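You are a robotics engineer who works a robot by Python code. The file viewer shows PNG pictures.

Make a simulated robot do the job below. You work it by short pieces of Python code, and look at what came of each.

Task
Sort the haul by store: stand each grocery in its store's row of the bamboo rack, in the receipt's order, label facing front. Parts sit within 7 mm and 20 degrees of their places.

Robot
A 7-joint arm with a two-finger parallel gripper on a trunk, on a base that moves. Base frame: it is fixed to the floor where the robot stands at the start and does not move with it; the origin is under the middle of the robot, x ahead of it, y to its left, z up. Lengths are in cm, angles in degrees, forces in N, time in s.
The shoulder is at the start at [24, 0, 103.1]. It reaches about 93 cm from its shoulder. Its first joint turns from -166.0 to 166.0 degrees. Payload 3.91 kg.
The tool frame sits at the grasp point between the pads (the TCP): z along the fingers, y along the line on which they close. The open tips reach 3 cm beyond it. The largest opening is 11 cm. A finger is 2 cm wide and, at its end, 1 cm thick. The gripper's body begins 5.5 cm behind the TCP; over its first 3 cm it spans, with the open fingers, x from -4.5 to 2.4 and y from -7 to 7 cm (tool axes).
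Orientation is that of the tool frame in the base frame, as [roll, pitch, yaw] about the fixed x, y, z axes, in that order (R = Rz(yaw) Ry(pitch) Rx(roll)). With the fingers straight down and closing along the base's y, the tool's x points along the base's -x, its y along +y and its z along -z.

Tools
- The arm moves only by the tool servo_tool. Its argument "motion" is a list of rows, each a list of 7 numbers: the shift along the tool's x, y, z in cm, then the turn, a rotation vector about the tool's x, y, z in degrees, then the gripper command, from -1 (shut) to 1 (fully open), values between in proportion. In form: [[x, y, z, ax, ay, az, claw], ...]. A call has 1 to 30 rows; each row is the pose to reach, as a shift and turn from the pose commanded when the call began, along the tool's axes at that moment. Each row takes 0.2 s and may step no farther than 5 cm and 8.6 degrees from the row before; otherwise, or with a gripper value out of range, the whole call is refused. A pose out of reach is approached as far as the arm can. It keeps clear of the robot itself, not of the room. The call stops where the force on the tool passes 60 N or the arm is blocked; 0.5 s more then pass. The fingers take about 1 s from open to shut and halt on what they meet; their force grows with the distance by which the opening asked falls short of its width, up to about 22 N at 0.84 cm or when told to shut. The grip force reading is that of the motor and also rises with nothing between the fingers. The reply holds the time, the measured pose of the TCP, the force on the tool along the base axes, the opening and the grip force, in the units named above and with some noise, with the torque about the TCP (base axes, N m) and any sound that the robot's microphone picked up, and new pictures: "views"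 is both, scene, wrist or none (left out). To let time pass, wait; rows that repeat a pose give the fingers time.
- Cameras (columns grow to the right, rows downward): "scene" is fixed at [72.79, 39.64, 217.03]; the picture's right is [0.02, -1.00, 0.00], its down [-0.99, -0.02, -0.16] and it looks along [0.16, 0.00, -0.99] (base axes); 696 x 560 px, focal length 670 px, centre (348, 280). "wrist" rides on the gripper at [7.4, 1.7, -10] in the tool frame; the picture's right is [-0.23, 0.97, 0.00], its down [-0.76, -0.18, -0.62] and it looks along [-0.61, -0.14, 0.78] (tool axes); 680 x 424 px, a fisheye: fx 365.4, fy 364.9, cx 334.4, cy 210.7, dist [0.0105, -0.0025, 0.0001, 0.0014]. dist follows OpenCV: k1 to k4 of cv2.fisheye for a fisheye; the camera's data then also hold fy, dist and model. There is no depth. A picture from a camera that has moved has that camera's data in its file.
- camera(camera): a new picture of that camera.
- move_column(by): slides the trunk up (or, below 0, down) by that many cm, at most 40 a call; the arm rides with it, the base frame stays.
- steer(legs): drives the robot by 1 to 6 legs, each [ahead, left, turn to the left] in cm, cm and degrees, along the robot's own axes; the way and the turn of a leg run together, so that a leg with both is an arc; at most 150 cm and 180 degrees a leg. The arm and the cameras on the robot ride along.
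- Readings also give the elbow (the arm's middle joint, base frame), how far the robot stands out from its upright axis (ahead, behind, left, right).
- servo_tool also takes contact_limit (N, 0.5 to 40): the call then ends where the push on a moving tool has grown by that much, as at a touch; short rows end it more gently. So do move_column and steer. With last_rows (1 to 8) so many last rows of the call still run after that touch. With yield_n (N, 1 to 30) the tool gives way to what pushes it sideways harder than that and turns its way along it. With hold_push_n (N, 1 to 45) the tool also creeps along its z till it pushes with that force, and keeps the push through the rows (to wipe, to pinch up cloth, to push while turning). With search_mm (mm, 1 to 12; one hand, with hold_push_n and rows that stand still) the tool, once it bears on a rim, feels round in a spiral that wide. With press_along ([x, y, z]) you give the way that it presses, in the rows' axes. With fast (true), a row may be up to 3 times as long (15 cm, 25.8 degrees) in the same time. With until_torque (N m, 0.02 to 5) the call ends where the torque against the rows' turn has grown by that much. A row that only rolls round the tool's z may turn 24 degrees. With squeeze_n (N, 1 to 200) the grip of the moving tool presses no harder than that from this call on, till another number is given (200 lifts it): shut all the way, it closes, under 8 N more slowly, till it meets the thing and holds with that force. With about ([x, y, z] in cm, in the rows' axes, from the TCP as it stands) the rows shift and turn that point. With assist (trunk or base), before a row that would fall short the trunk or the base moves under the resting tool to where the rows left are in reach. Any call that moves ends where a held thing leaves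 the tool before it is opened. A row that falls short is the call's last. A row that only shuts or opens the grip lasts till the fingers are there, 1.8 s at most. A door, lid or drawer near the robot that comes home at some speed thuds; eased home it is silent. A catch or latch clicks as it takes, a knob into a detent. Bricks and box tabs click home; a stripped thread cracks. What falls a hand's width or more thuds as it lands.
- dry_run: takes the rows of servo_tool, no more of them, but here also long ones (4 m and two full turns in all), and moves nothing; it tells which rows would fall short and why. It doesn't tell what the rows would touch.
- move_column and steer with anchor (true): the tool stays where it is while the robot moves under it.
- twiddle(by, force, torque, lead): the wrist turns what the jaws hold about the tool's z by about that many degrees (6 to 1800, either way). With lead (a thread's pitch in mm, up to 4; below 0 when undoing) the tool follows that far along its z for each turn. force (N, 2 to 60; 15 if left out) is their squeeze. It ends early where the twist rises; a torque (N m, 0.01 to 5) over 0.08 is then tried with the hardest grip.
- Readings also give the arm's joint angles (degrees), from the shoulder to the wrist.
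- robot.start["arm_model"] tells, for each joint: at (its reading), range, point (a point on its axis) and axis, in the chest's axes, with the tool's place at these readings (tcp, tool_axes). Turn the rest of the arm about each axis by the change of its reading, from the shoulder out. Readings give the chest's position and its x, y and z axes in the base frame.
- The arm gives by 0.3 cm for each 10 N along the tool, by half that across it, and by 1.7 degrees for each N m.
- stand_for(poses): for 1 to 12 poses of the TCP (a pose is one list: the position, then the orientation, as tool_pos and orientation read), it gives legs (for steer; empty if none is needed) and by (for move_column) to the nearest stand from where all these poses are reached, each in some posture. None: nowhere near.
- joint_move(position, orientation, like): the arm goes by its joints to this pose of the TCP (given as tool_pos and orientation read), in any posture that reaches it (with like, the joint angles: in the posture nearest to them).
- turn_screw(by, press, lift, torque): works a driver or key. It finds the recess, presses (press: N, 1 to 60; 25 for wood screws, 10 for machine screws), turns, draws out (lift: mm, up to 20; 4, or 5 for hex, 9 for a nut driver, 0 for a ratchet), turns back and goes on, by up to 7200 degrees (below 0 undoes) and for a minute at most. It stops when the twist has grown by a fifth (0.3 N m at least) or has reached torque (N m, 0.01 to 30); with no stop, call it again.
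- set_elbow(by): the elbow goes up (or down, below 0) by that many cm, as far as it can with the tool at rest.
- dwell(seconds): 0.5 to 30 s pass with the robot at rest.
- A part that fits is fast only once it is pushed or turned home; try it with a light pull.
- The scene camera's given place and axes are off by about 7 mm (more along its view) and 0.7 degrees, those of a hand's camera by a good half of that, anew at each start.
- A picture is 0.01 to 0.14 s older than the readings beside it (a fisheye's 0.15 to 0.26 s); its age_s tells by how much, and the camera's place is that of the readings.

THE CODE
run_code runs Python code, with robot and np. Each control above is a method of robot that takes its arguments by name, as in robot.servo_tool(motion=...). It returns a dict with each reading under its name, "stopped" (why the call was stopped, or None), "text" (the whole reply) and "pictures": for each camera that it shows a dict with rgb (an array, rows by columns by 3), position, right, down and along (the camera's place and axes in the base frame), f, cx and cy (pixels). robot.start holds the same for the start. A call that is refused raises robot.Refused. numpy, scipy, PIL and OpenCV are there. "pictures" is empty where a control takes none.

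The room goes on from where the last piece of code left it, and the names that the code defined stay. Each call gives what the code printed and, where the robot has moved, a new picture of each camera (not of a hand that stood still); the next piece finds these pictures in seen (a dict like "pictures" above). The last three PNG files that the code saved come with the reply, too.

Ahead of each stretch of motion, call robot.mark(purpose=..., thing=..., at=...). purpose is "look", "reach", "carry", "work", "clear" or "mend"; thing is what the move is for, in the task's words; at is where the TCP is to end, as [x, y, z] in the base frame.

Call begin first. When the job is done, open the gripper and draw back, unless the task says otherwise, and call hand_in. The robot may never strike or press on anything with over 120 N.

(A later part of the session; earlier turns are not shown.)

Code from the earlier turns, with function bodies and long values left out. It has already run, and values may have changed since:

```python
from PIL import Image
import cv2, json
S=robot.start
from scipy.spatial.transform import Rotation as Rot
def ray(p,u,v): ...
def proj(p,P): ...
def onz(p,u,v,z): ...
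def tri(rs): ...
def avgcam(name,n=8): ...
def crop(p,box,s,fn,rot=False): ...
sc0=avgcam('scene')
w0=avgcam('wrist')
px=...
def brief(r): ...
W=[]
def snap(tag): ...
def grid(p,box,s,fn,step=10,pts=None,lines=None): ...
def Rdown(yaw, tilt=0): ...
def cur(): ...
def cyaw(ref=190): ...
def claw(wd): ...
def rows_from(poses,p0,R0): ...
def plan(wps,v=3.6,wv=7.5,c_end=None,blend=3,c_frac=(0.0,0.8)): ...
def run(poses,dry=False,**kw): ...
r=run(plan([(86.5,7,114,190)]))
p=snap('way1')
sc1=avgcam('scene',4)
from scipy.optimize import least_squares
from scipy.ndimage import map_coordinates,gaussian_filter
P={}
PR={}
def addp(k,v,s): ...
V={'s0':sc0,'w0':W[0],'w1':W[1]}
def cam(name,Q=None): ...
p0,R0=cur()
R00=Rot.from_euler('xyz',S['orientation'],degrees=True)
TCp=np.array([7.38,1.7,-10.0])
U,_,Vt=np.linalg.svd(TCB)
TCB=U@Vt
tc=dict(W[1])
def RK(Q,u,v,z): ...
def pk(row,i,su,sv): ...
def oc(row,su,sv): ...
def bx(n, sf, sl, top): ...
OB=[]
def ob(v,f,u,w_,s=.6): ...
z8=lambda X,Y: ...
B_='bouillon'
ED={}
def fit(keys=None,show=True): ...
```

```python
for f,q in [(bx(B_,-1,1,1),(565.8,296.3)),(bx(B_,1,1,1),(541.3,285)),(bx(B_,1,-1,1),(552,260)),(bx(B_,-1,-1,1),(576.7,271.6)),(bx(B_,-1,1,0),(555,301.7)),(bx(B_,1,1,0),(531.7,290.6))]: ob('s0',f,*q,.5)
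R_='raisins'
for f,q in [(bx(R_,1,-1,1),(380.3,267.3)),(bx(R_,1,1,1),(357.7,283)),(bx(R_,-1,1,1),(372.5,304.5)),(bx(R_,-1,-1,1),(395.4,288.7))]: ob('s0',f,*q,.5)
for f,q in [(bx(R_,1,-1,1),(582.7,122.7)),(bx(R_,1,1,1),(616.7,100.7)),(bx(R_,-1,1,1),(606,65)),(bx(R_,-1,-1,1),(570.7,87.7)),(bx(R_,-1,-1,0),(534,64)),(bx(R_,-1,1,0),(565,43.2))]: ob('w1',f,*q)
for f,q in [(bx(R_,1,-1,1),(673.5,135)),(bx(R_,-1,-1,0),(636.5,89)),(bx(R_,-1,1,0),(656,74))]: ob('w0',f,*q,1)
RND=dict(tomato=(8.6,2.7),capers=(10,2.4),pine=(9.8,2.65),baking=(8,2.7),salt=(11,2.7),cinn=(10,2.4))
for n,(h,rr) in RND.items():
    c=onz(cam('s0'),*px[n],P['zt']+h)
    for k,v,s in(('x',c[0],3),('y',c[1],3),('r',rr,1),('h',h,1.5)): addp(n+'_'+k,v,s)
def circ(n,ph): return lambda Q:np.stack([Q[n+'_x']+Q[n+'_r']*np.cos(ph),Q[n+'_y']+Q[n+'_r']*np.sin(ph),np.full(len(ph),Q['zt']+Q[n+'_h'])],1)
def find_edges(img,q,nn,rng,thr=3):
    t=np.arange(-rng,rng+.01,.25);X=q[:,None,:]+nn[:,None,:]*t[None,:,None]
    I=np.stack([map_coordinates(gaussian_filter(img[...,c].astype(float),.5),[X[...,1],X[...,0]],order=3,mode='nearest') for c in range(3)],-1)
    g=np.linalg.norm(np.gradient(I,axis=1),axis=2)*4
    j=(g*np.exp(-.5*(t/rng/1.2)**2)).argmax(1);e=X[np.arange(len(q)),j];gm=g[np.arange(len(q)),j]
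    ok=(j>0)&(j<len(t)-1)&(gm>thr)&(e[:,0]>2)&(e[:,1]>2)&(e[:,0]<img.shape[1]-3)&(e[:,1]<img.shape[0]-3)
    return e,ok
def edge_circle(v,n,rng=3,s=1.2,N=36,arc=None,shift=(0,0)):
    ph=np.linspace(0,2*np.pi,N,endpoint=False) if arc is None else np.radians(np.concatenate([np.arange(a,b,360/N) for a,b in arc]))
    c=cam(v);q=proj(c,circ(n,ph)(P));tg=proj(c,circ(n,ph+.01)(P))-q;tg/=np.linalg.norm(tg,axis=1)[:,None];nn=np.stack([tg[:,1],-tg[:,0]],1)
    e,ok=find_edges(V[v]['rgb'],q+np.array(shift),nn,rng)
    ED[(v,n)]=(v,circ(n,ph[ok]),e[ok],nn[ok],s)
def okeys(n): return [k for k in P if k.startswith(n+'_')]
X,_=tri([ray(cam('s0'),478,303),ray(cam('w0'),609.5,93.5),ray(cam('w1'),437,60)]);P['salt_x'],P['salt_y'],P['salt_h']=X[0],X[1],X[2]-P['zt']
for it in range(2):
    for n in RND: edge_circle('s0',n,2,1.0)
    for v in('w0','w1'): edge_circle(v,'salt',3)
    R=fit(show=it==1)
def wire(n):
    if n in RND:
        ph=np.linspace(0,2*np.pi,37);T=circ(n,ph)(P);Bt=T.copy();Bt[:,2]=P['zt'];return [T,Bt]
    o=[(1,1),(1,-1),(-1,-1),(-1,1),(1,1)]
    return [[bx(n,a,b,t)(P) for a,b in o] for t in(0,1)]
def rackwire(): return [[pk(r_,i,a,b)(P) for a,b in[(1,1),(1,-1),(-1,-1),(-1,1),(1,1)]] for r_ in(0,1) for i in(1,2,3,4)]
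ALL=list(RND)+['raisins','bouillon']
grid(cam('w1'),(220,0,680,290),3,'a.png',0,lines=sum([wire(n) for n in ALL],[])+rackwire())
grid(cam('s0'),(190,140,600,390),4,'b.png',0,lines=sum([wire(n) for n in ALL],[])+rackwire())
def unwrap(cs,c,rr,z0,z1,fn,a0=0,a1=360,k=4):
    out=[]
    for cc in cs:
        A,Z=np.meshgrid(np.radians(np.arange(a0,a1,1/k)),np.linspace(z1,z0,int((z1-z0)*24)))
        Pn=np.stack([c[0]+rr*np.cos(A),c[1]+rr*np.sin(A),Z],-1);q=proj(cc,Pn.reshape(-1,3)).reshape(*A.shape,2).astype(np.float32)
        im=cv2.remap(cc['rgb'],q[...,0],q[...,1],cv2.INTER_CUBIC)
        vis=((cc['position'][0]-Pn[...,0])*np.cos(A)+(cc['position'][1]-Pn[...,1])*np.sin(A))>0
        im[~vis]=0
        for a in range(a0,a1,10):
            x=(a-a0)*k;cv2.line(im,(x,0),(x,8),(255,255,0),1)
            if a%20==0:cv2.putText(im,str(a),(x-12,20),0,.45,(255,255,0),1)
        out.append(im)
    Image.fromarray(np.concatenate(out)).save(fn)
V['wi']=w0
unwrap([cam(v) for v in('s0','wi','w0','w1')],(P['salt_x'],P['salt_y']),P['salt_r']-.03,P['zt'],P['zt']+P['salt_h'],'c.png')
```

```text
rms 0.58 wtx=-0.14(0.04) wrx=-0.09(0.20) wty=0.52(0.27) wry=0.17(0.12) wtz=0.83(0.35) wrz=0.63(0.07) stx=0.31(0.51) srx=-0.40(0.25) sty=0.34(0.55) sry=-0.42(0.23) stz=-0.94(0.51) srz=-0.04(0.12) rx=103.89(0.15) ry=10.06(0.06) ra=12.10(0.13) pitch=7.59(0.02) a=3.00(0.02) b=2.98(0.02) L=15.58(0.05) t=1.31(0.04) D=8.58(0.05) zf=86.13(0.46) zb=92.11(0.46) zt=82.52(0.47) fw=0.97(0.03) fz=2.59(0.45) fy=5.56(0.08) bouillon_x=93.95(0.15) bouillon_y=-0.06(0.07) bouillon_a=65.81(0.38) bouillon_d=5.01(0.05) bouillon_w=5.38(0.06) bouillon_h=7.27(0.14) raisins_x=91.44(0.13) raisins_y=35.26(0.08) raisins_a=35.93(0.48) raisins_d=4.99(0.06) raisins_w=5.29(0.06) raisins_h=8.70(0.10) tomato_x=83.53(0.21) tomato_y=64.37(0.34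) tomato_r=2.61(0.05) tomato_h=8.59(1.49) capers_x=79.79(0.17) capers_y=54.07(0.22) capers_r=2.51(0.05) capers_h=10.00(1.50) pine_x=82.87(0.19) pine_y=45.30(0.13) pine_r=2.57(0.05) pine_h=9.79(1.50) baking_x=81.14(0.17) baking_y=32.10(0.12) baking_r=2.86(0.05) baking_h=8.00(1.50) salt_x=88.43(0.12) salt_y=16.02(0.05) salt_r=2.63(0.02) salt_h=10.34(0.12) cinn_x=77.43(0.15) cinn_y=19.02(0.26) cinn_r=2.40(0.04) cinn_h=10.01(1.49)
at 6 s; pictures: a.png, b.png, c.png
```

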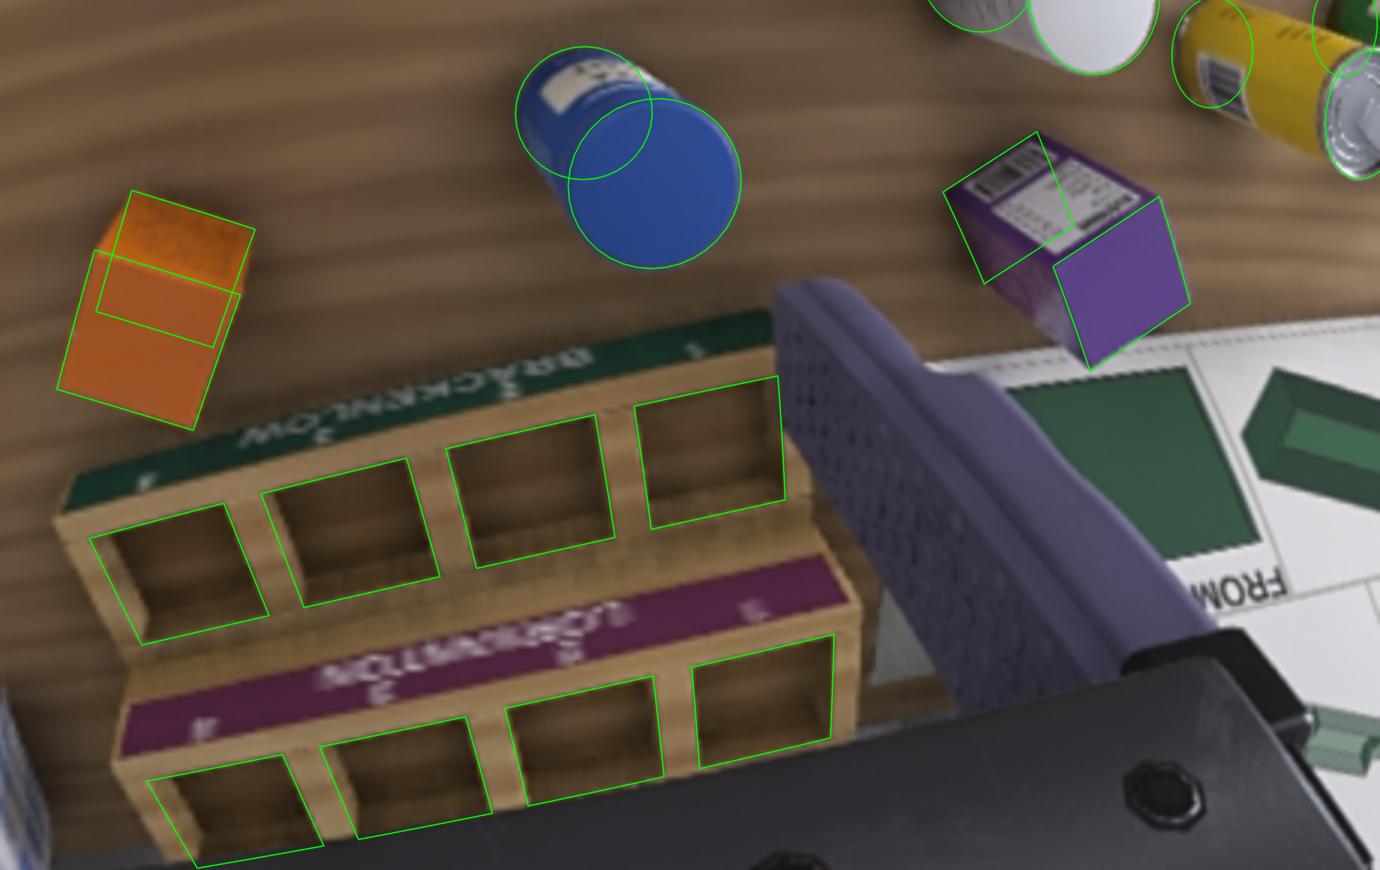

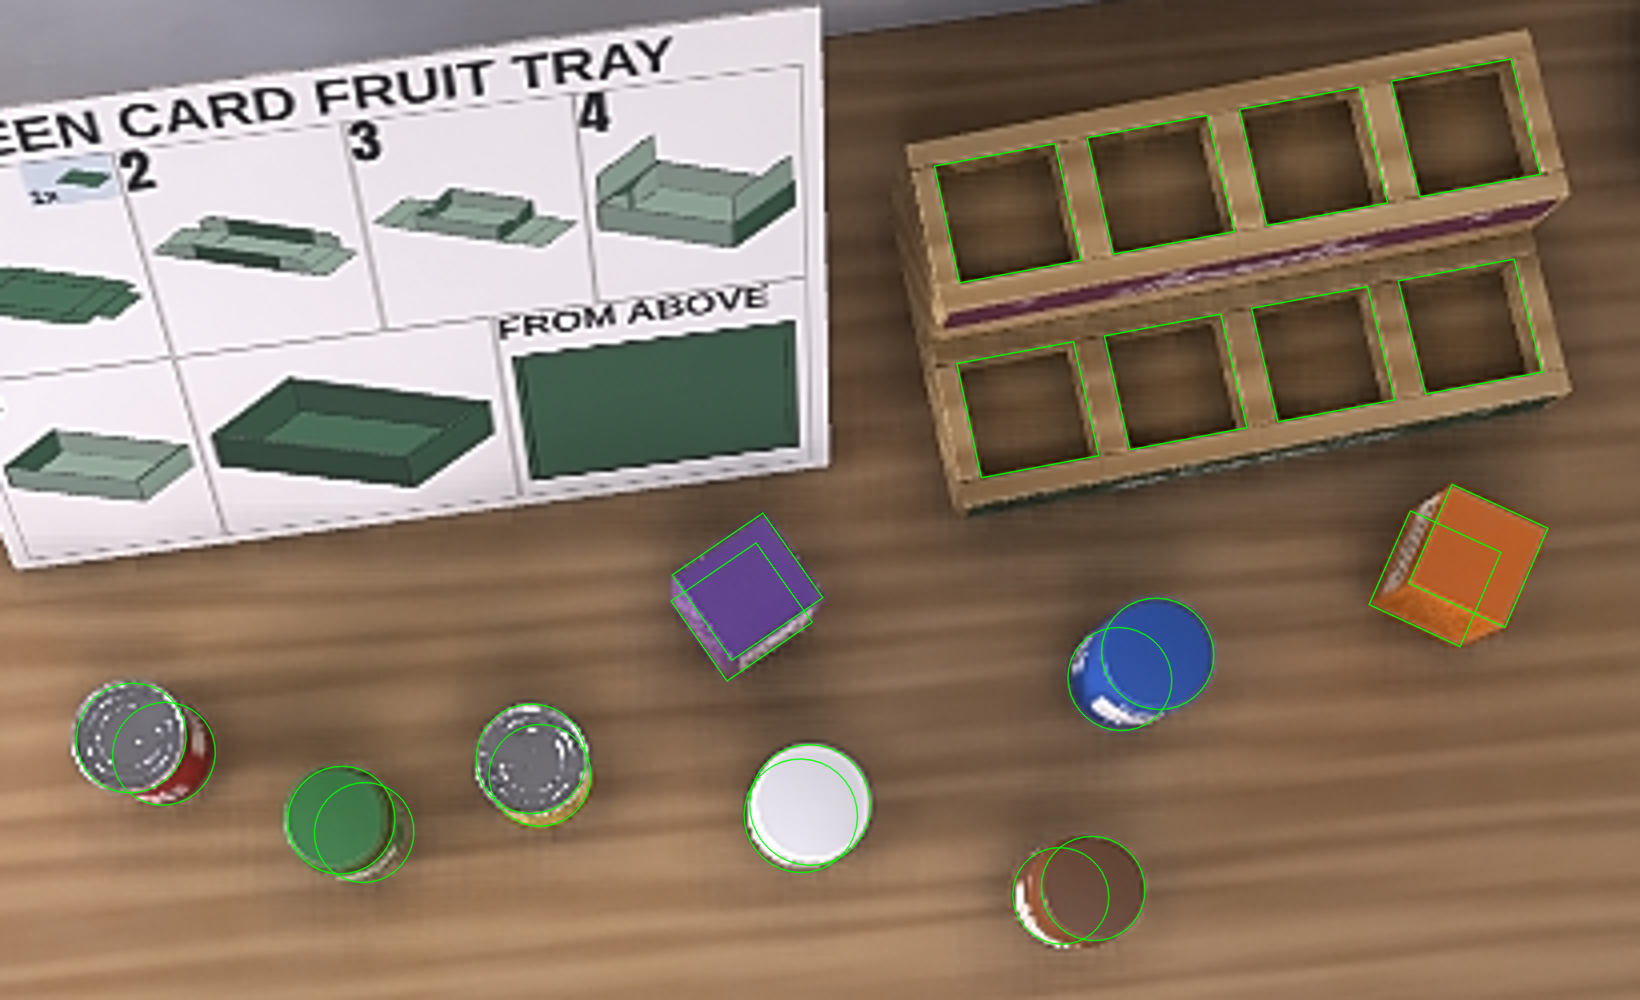

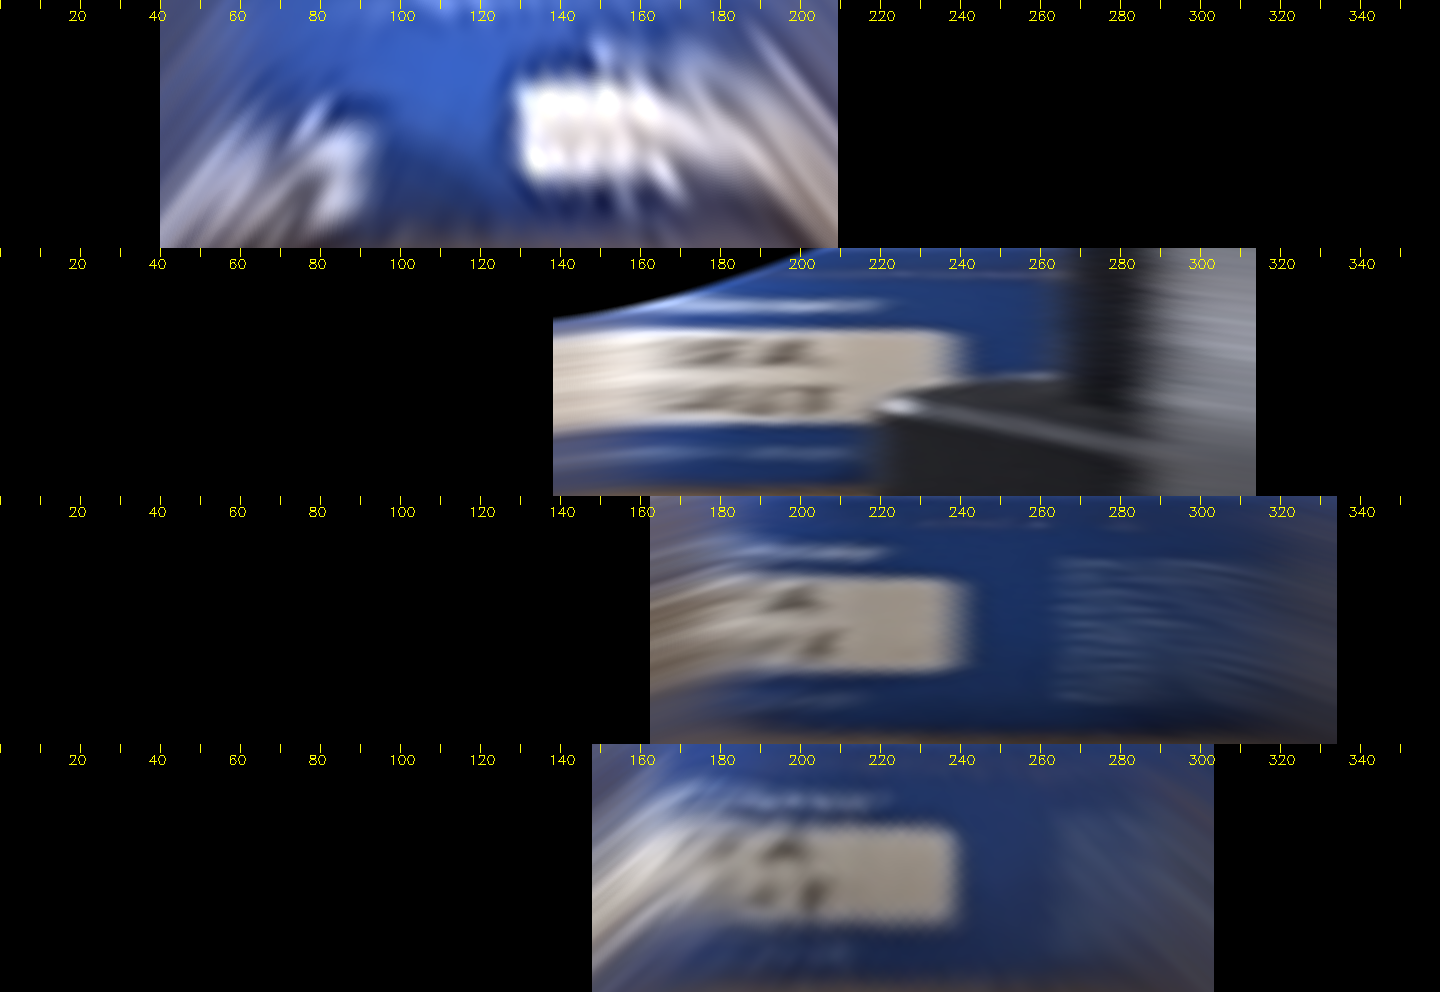

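```python
c=cam('tool')
for q in [(477.3,95.7),(493,92),(505,98),(515,108),(527,122),(545,123.5),(553,128),(575,153),(600,180),(625,208),(560,178)]:
    o,d=ray(c,*q);print(q,o+d*(0.97-o[0])/d[0])
def cur():
    p=robot.camera(camera='wrist')['pictures']['wrist'];return tcp_of(p)
def tcp_of(p):
    B=np.stack([p['right'],p['down'],p['along']],1);R=Rot.from_matrix(B@TCB.T);return np.array(p['position'])-R.apply(TCp),R
def cyaw(ref=190):
    y=cur()[1].as_euler('xyz',degrees=True)[2];return (y-ref+180)%360-180+ref
print(cur()[0],cur()[1].as_euler('xyz',degrees=True))
tg=[P['salt_x'],P['salt_y']]
robot.mark(purpose='reach',thing='sea salt',at=tg+[91.9])
r=run(plan([(tg[0],tg[1]-1,103,185),(tg[0],tg[1],98.5,184.5)]))
print(cur()[0],cur()[1].as_euler('xyz',degrees=True))
V['w2']=snap('presalt')
grid(cam('w2'),(0,0,680,424),2,'a.png',0,lines=sum([wire(n) for n in ALL],[])+rackwire())
```

```text
(477.3, 95.7) [0.97 5.57 2.6 ]
(493, 92) [0.97 6.26 2.72]
(505, 98) [0.97 6.46 2.03]
(515, 108) [0.97 6.45 1.13]
(527, 122) [0.97 6.38 0.04]
(545, 123.5) [ 0.97  6.91 -0.23]
(553, 128) [ 0.97  7.02 -0.58]
(575, 153) [ 0.97  6.93 -2.07]
(600, 180) [ 0.97  6.93 -3.39]
(625, 208) [ 0.97  6.95 -4.53]
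(560, 178) [ 0.97  5.89 -3.  ]
[ 86.51   7.04 114.06] [-179.91   -0.18 -170.01]
{'stopped': None, 't': 8.4, 'tool_pos': [88.46, 15.87, 98.46], 'orientation': [-179.8, -0.1, -175.1], 'contact_force': [0.1, 0.7, -0.6], 'torque': [0.0, 0.0, -0.03], 'grip_width': 11.03, 'grip_force': 0.1, 'joint angles': [69.8, 102.7, -85.6, 131.4, 102.4, -84.9, 65.6], 'elbow': [73.1, -16.54, 121.46]}
[88.54 15.89 98.49] [-179.88   -0.09 -175.32]
at 8 s; pictures: scene, wrist, a.png
```

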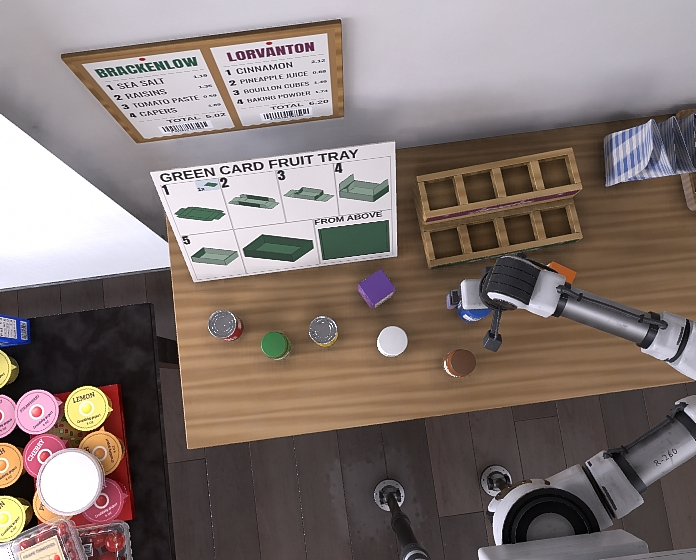

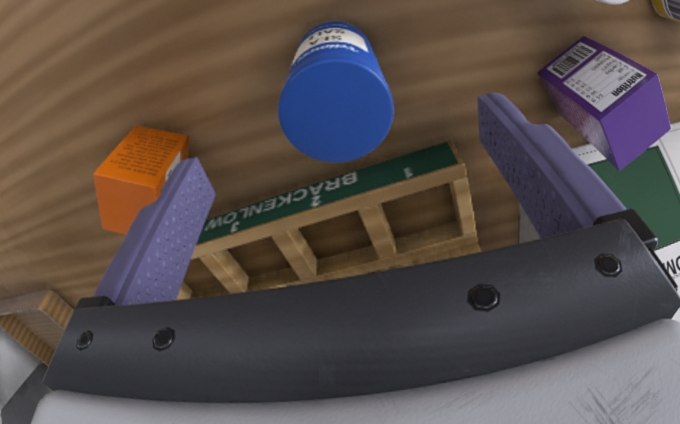

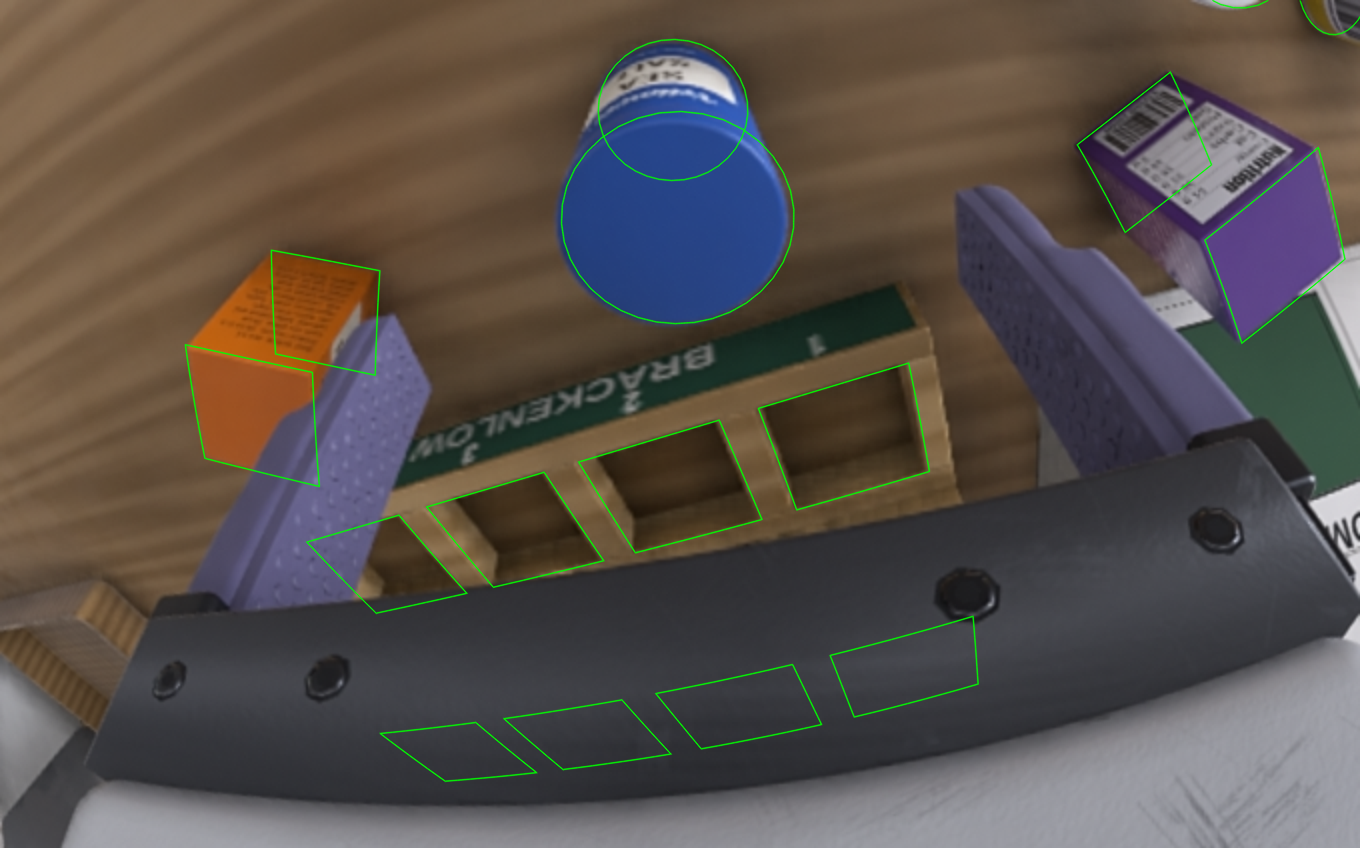

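```python
def edge_line(v,key,fa,fb,rng=2.5,s=1.2,N=5,t0=.15,t1=.85):
    t=np.linspace(t0,t1,N)
    mk=lambda t:(lambda Q:fa(Q)[None]*(1-t[:,None])+fb(Q)[None]*t[:,None])
    c=cam(v);q=proj(c,mk(t)(P));tg=proj(c,mk(t+.01)(P))-q;tg/=np.linalg.norm(tg,axis=1)[:,None];nn=np.stack([tg[:,1],-tg[:,0]],1)
    e,ok=find_edges(V[v]['rgb'],q,nn,rng)
    if ok.any():ED[(v,key)]=(v,mk(t[ok]),e[ok],nn[ok],s)
for i in(1,2,3):
    edge_line('w2',f'f{i}',pk(0,i,-1,-1),pk(0,i,1,-1),t0=.35)
for i in(2,3): edge_line('w2',f'l{i}',pk(0,i,1,-1),pk(0,i,1,1))
for k,(a,b) in enumerate([((1,-1,1),(1,1,1)),((1,1,1),(-1,1,1)),((-1,1,1),(-1,1,0)),((-1,1,0),(-1,-1,0))]): edge_line('w2',f'ra{k}',bx(R_,*a),bx(R_,*b),2)
for k,(a,b) in enumerate([((-1,-1,1),(-1,1,1)),((-1,1,1),(-1,1,0)),((-1,1,0),(1,1,0))]): edge_line('w2',f'bo{k}',bx(B_,*a),bx(B_,*b),2)
edge_circle('w2','salt',4,arc=[(-105,105)])
R=fit()
c=cam('w2')
grid(c,(280,130,500,290),6,'a.png',10,lines=[[RK(P,(2.5-i)*P['pitch']+su*3,3,P['zf']-d) for su in(-1,1)] for i in(1,2) for d in(2,3)]+[[RK(P,su*15,-4.3,P['zt']) for su in(-1,1)]])
unwrap([c],(P['salt_x'],P['salt_y']),P['salt_r']-.05,P['zt'],P['zt']+P['salt_h'],'c.png')
```

```text
rms 0.56 wtx=-0.10(0.03) wrx=-0.16(0.09) wty=0.47(0.26) wry=0.03(0.08) wtz=0.73(0.34) wrz=0.58(0.07) stx=0.39(0.48) srx=-0.39(0.23) sty=0.42(0.53) sry=-0.43(0.22) stz=-1.02(0.49) srz=-0.07(0.11) rx=103.84(0.13) ry=9.98(0.05) ra=12.16(0.12) pitch=7.59(0.02) a=3.00(0.02) b=2.98(0.02) L=15.58(0.04) t=1.31(0.04) D=8.59(0.05) zf=86.16(0.42) zb=92.16(0.42) zt=82.57(0.42) fw=0.98(0.03) fz=2.69(0.44) fy=5.63(0.09) bouillon_x=93.91(0.13) bouillon_y=-0.13(0.05) bouillon_a=65.79(0.37) bouillon_d=5.00(0.04) bouillon_w=5.37(0.05) bouillon_h=7.25(0.09) raisins_x=91.41(0.12) raisins_y=35.20(0.06) raisins_a=36.00(0.45) raisins_d=4.93(0.06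) raisins_w=5.29(0.05) raisins_h=8.62(0.07) tomato_x=83.45(0.20) tomato_y=64.30(0.33) tomato_r=2.61(0.05) tomato_h=8.58(1.49) capers_x=79.72(0.17) capers_y=53.99(0.21) capers_r=2.51(0.04) capers_h=9.99(1.50) pine_x=82.80(0.19) pine_y=45.22(0.12) pine_r=2.57(0.04) pine_h=9.79(1.50) baking_x=81.08(0.17) baking_y=32.02(0.12) baking_r=2.86(0.05) baking_h=8.00(1.50) salt_x=88.36(0.12) salt_y=15.92(0.03) salt_r=2.62(0.01) salt_h=10.35(0.09) cinn_x=77.37(0.15) cinn_y=18.94(0.25) cinn_r=2.40(0.04) cinn_h=10.01(1.49)
at 8 s; pictures: a.png, c.png
```

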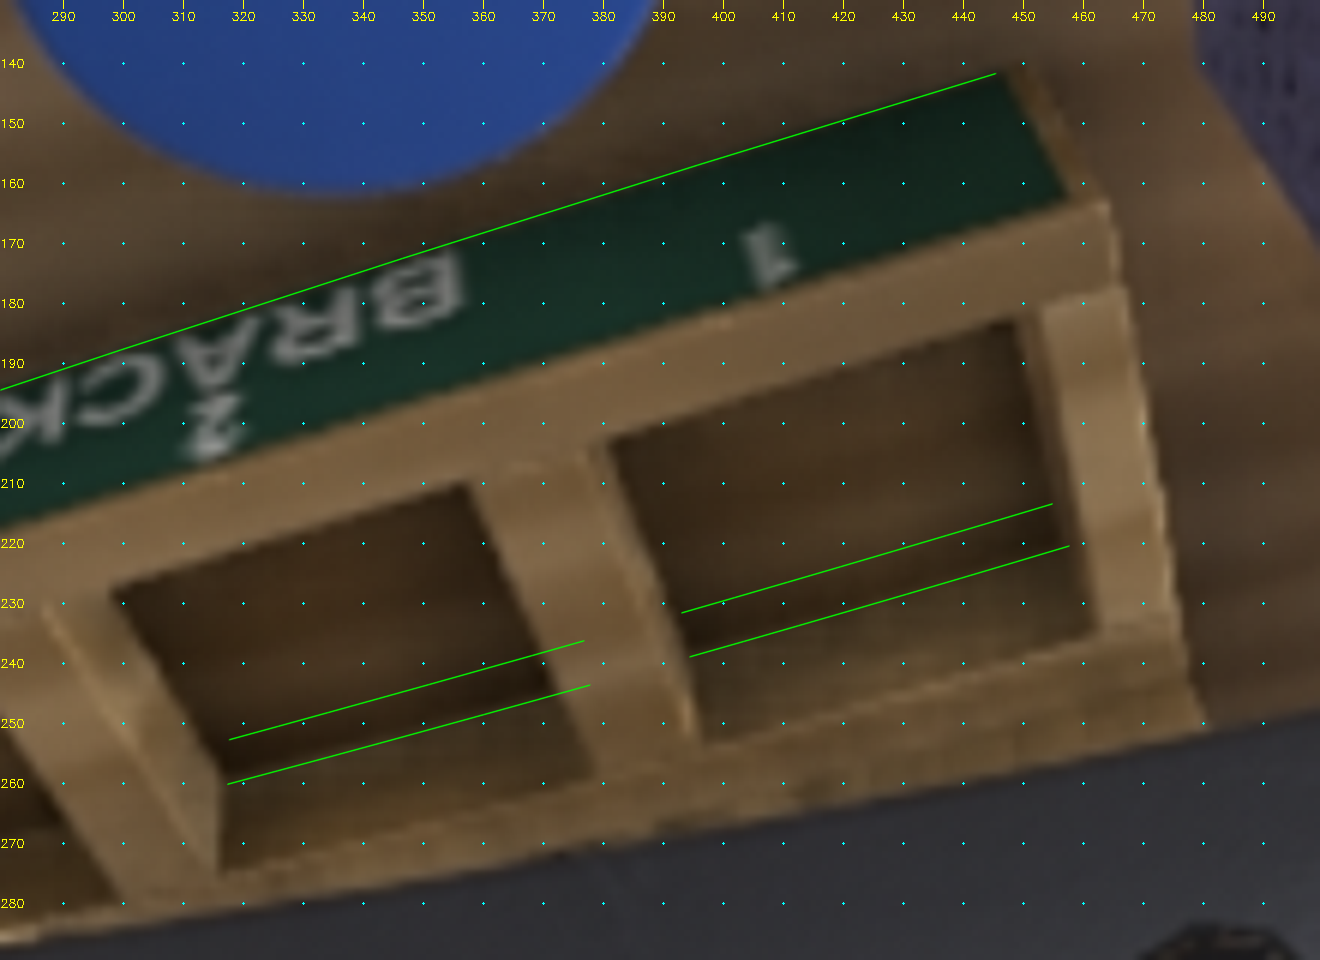

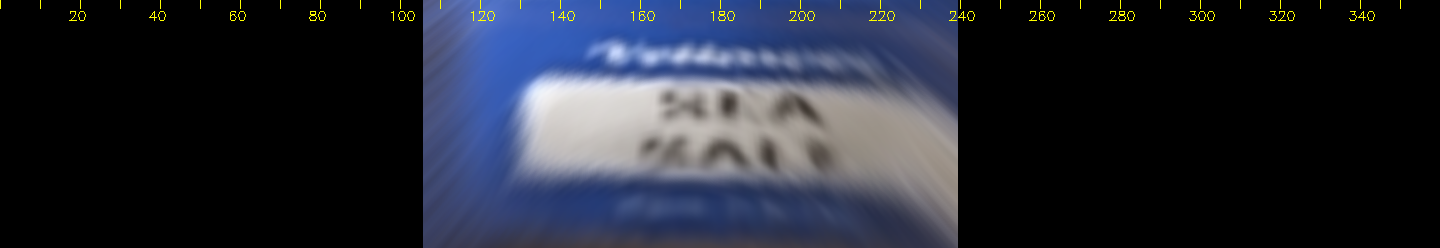

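```python
G={}
def grasp(n,yaw,dz=1.0,pre=7.2,xy=None):
    xy=xy if xy is not None else (P[n+'_x'],P[n+'_y']);z=P['zt']+P[n+'_h']-dz
    ps=plan([(xy[0],xy[1],z,yaw)],v=2.5,c_end=claw(pre),c_frac=(0,1))
    ps+=[(ps[-1][0],ps[-1][1],-1.0)]
    r=run(ps);G[n]=cur();print(G[n][0],G[n][1].as_euler('xyz',degrees=True));return r
r=grasp('salt',184.3)
V['w3']=snap('gripsalt')
grid(cam('w3'),(0,0,680,424),2,'a.png',0,lines=wire('salt')+wire('raisins'))
```

```text
{'stopped': None, 't': 10.9, 'tool_pos': [88.25, 15.96, 92.04], 'orientation': [179.6, 0.3, -175.5], 'contact_force': [0.1, -0.2, 0.2], 'torque': [0.01, -0.01, 0.01], 'grip_width': 0.0, 'grip_force': 16.9, 'joint angles': [69.0, 98.6, -95.0, 133.0, 92.6, -80.0, 67.9], 'elbow': [73.41, -16.94, 118.3]}
[88.37 15.83 92.19] [ 179.71    0.41 -175.55]
at 11 s; pictures: scene, wrist, a.png
```

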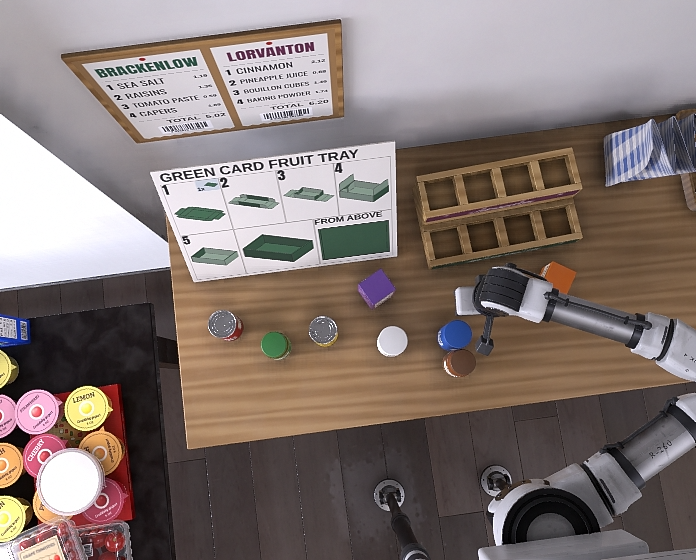

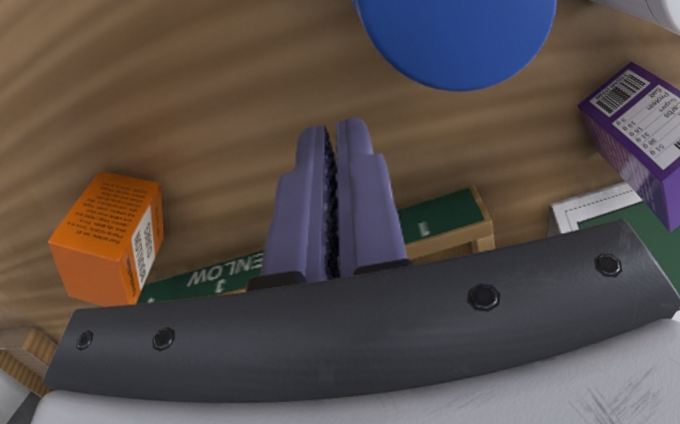

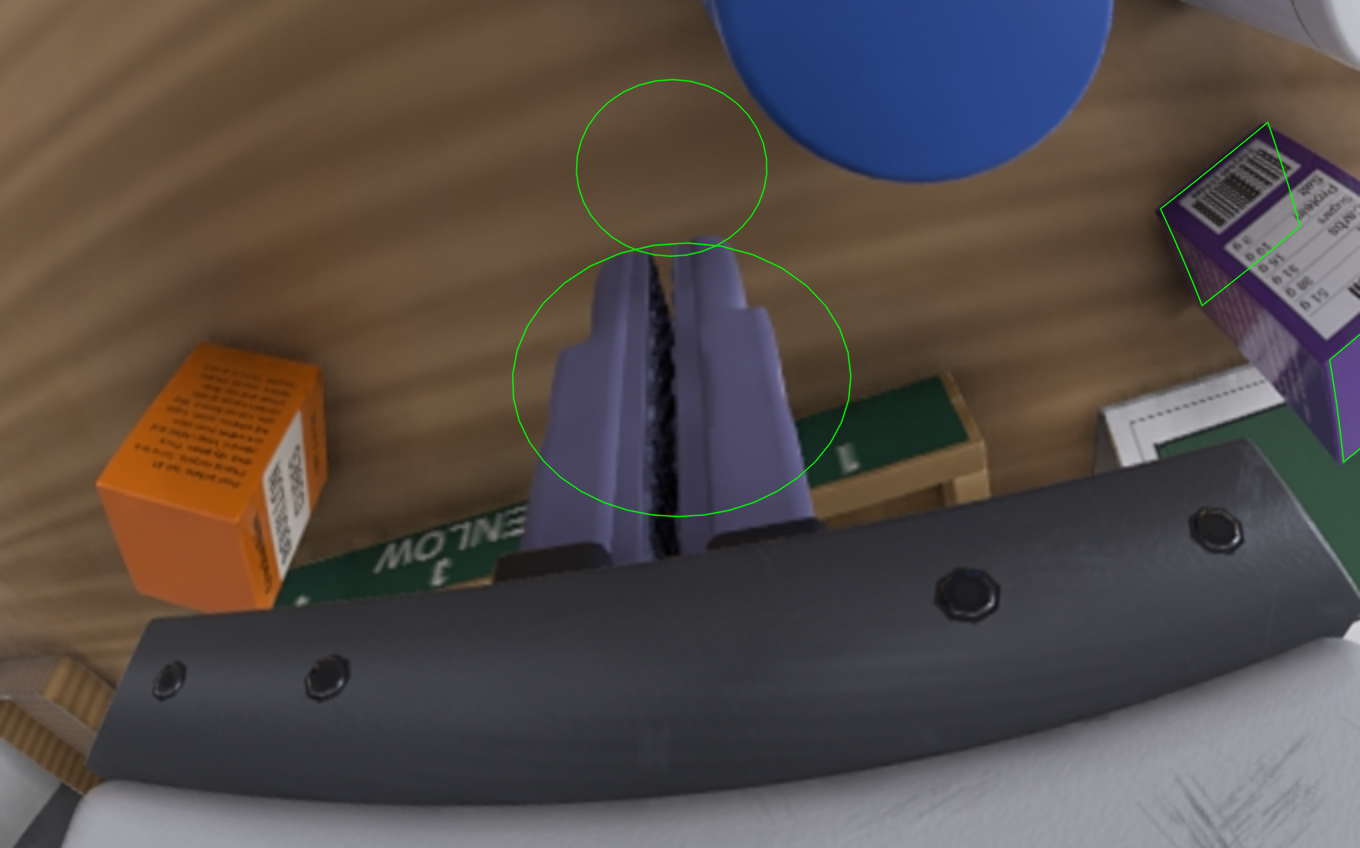

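```python
print(r['text'])
V['s1']=avgcam('scene',6)
grid(cam('s1'),(420,270,520,385),10,'a.png',10,lines=wire('salt')+wire('cinn'))
p0,R0=cur()
FL=[[p0+R0.apply([sx*1,sy*1.45,z]) for sx,z in[(1,-5),(1,P['fz']),(-1,P['fz']),(-1,-5)]] for sy in(-1,0,1)]
grid(cam('w3'),(230,90,440,300),6,'b.png',10,lines=FL)
print(onz(cam('s1'),456,334,92.9))
```

```text
t: 10.9
tool_pos: [88.25, 15.96, 92.04]
orientation: [179.6, 0.3, -175.5]
contact_force: [0.1, -0.2, 0.2]
torque: [0.01, -0.01, 0.01]
grip_width: 0.0
grip_force: 16.9
joint angles: [69.0, 98.6, -95.0, 133.0, 92.6, -80.0, 67.9]
elbow: [73.41, -16.94, 118.3]
joints allow a turn about the tool's z of: [100.0, -240.0]
trunk travel left (down, up): [-64.7, 3.5]
robot x, y, heading: [29.14, 8.35, 8.8]
stands out: [64.1, 34.0, 34.0, 39.0]
chest position: [43.14, 10.65, 113.37]
chest axes: [[0.9882, 0.1532, 0.0], [-0.1532, 0.9882, 0.0], [0.0, 0.0, 1.0]]
[82.44 20.24 92.9 ]
at 11 s; pictures: a.png, b.png
```

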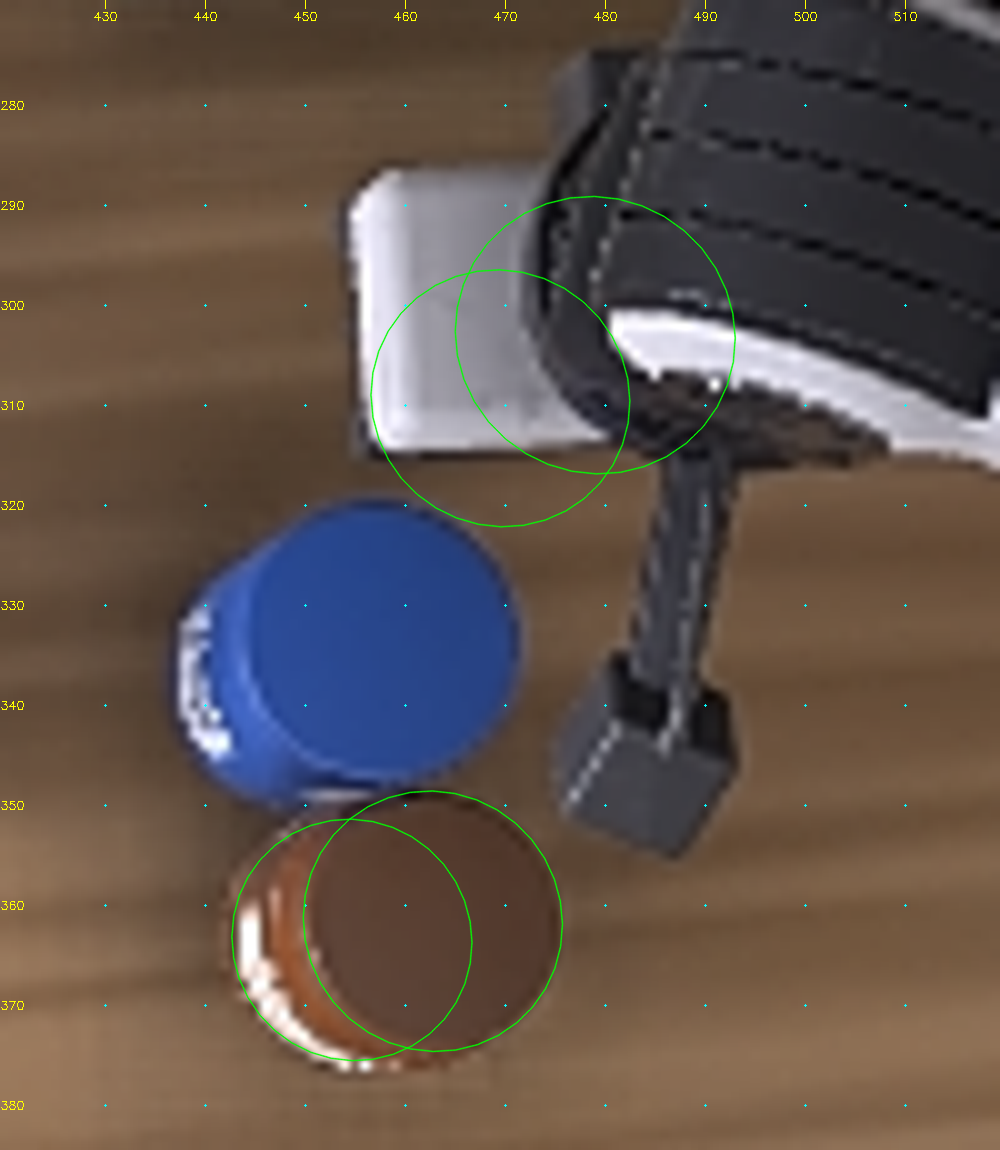

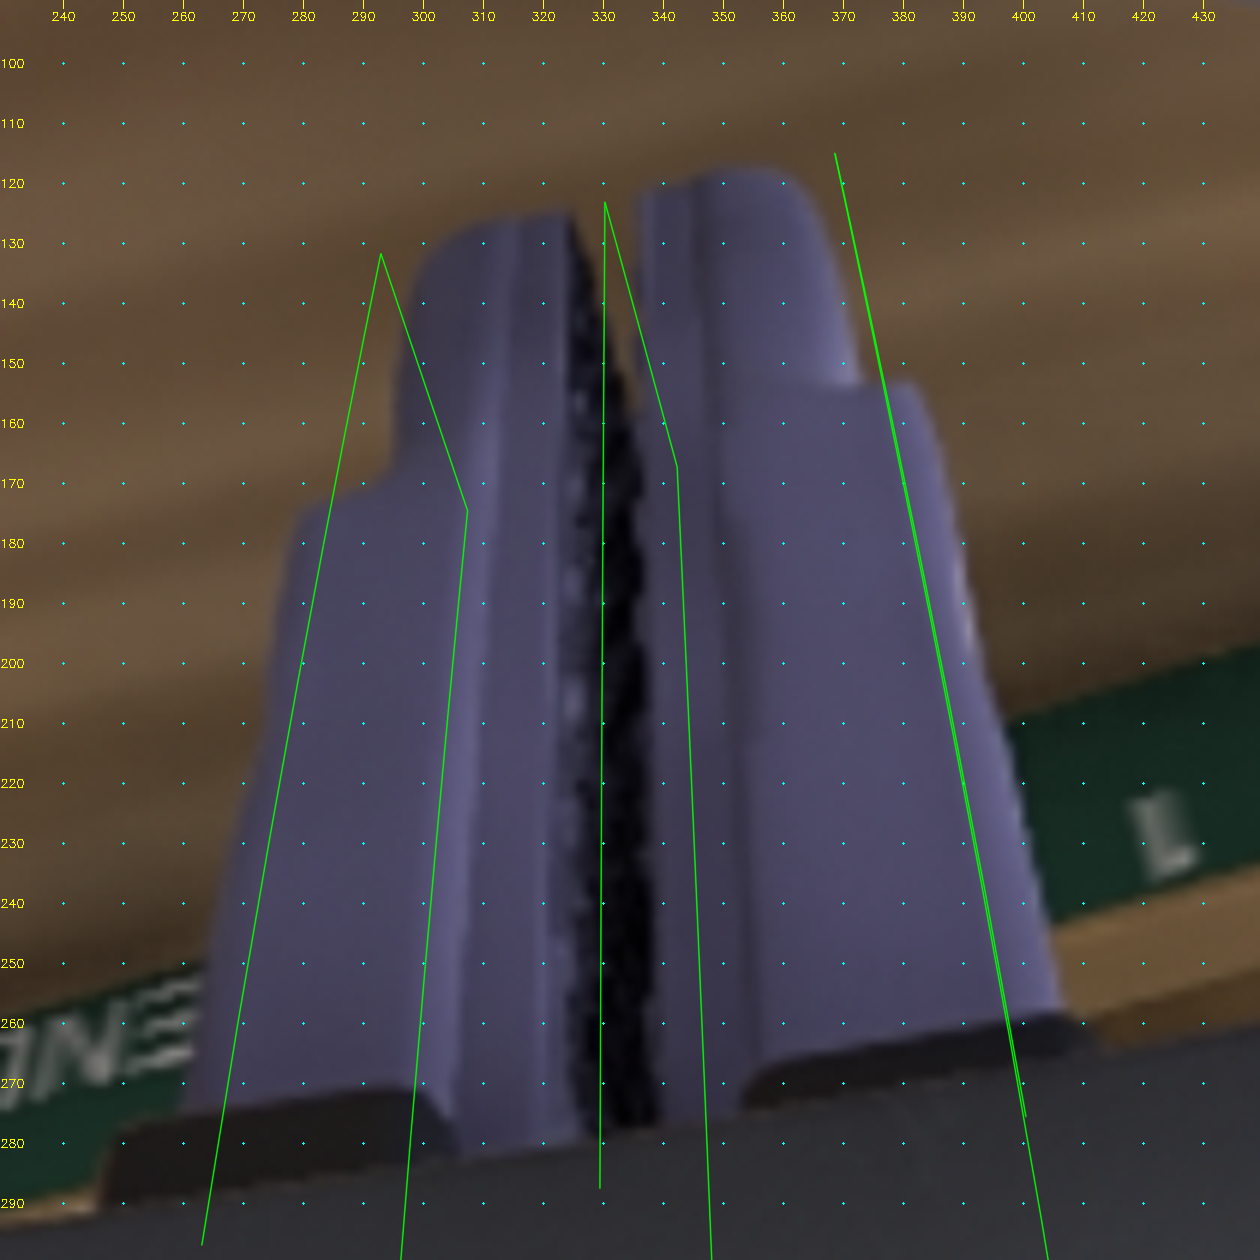

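```python
PR['fy']=(5.7,.3);PR['fz']=(3,.25)
for sy,q in[(-1,(324.3,124.3)),(1,(335.7,121.2))]:
    ob('tool',(lambda sy:lambda Q:np.array([Q['fw'],sy*(Q['fy']-5.515),Q['fz']]))(sy),*q,.7)
def renew(n,old,x,y):
    RND[n]=RND[old]
    addp(n+'_x',x,3);addp(n+'_y',y,3);addp(n+'_r',P[old+'_r'],.02 if old=='salt' else 1);addp(n+'_h',P[old+'_h'],.05 if old=='salt' else 1.5)
renew('salt2','salt',82.5,20.0);renew('cinn2','cinn',77.2,18.94)
ALL=[{'salt':'salt2','cinn':'cinn2'}.get(n,n) for n in ALL]
for it in range(2):
    edge_circle('s1','salt2',2,1.0);edge_circle('s1','cinn2',2,1.0,arc=[(130,350)]);edge_circle('w3','salt2',8 if it==0 else 3,arc=[(-70,70)])
    R=fit(show=it==1)
tg=[P['salt2_x'],P['salt2_y']]
ps=plan([(88,16.3,98.5,192),(tg[0],tg[1],98.5,212)],c_end=claw(9))
run(ps+[(np.array(tg+[91.4]),Rdown(212),1)],dry=True)
unwrap([cam('s1')],tg,P['salt_r']-.05,P['zt'],P['zt']+P['salt_h'],'c.png')
```

```text
rms 0.55 wtx=-0.09(0.02) wrx=-0.23(0.09) wty=0.33(0.14) wry=0.01(0.07) wtz=0.67(0.18) wrz=0.57(0.06) stx=0.25(0.46) srx=-0.47(0.23) sty=0.32(0.52) sry=-0.37(0.21) stz=-0.99(0.36) srz=-0.07(0.11) rx=103.75(0.07) ry=9.99(0.04) ra=12.18(0.11) pitch=7.59(0.02) a=3.00(0.02) b=2.99(0.02) L=15.59(0.04) t=1.31(0.04) D=8.59(0.05) zf=86.13(0.23) zb=92.13(0.23) zt=82.51(0.23) fw=1.02(0.02) fz=2.97(0.21) fy=5.74(0.02) bouillon_x=93.82(0.06) bouillon_y=-0.13(0.05) bouillon_a=65.81(0.37) bouillon_d=5.01(0.04) bouillon_w=5.38(0.05) bouillon_h=7.27(0.08) raisins_x=91.31(0.06) raisins_y=35.22(0.06) raisins_a=36.03(0.45) raisins_d=4.93(0.06) raisins_w=5.31(0.05) raisins_h=8.63(0.07) tomato_x=83.38(0.17) tomato_y=64.31(0.32) tomato_r=2.61(0.05) tomato_h=8.58(1.49) capers_x=79.64(0.13) capers_y=54.01(0.20) capers_r=2.51(0.04) capers_h=9.99(1.50) pine_x=82.73(0.15) pine_y=45.24(0.11) pine_r=2.57(0.04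) pine_h=9.79(1.50) baking_x=81.00(0.13) baking_y=32.03(0.11) baking_r=2.86(0.05) baking_h=8.00(1.50) salt_x=88.27(0.05) salt_y=15.94(0.02) salt_r=2.63(0.01) salt_h=10.35(0.08) cinn_x=77.30(0.09) cinn_y=18.95(0.25) cinn_r=2.40(0.04) cinn_h=10.01(1.49) salt2_x=82.54(0.05) salt2_y=19.93(0.03) salt2_r=2.61(0.02) salt2_h=10.34(0.05) cinn2_x=77.24(0.11) cinn2_y=19.26(0.27) cinn2_r=2.62(0.09) cinn2_h=10.01(1.49)
7 rows: every row is in reach
at 11 s; pictures: scene, wrist, c.png
```

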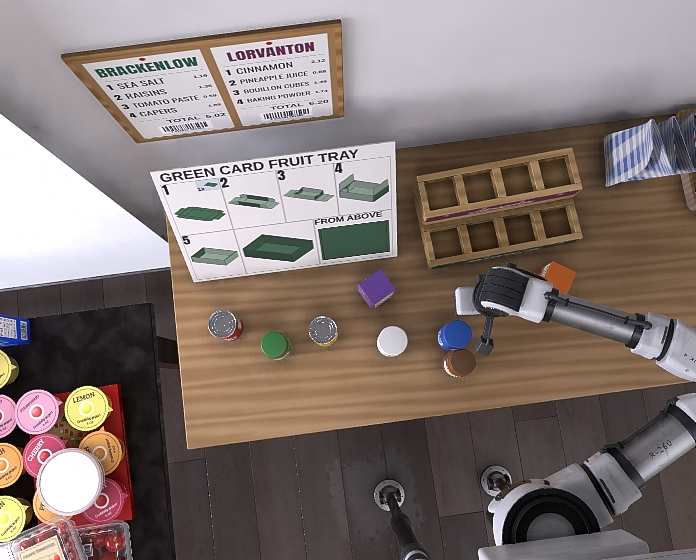

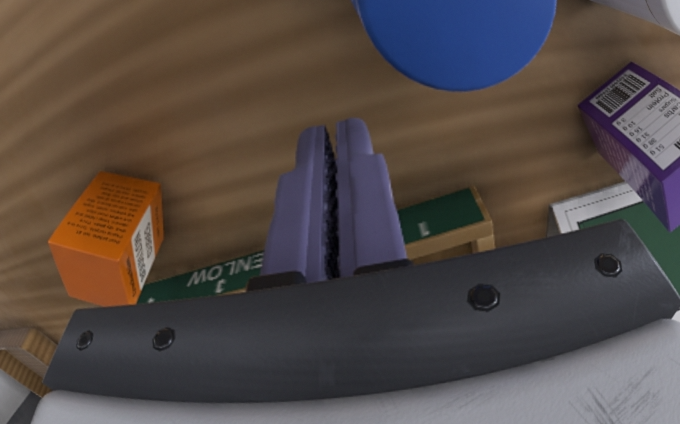

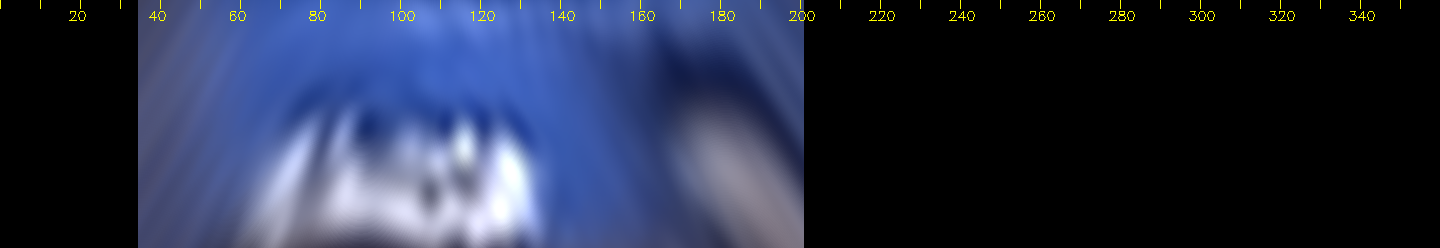

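```python
robot.mark(purpose='mend',thing='sea salt',at=tg+[91.4])
r=run(plan([(88.4,16,98,196),(tg[0],tg[1],98,226)],c_end=1.0,c_frac=(0.1,.6),blend=2))
V['w4']=snap('presalt2');print(cur()[0],cur()[1].as_euler('xyz',degrees=True))
grid(cam('w4'),(0,0,680,424),2,'a.png',0,lines=sum([wire(n) for n in ALL],[])+rackwire())
unwrap([cam('w4')],tg,P['salt_r']-.05,P['zt'],P['zt']+P['salt_h'],'c.png')
```

```text
{'stopped': None, 't': 13.0, 'tool_pos': [82.56, 20.22, 97.9], 'orientation': [-179.8, 0.0, -134.3], 'contact_force': [-0.3, 0.3, 0.2], 'torque': [0.01, 0.0, -0.03], 'grip_width': 10.95, 'grip_force': 0.0, 'joint angles': [65.2, 101.2, -83.6, 140.6, 101.9, -85.5, 38.6], 'elbow': [75.7, -15.22, 120.59]}
[82.74 20.17 97.83] [-179.83    0.02 -134.31]
at 13 s; pictures: scene, wrist, a.png, c.png
```

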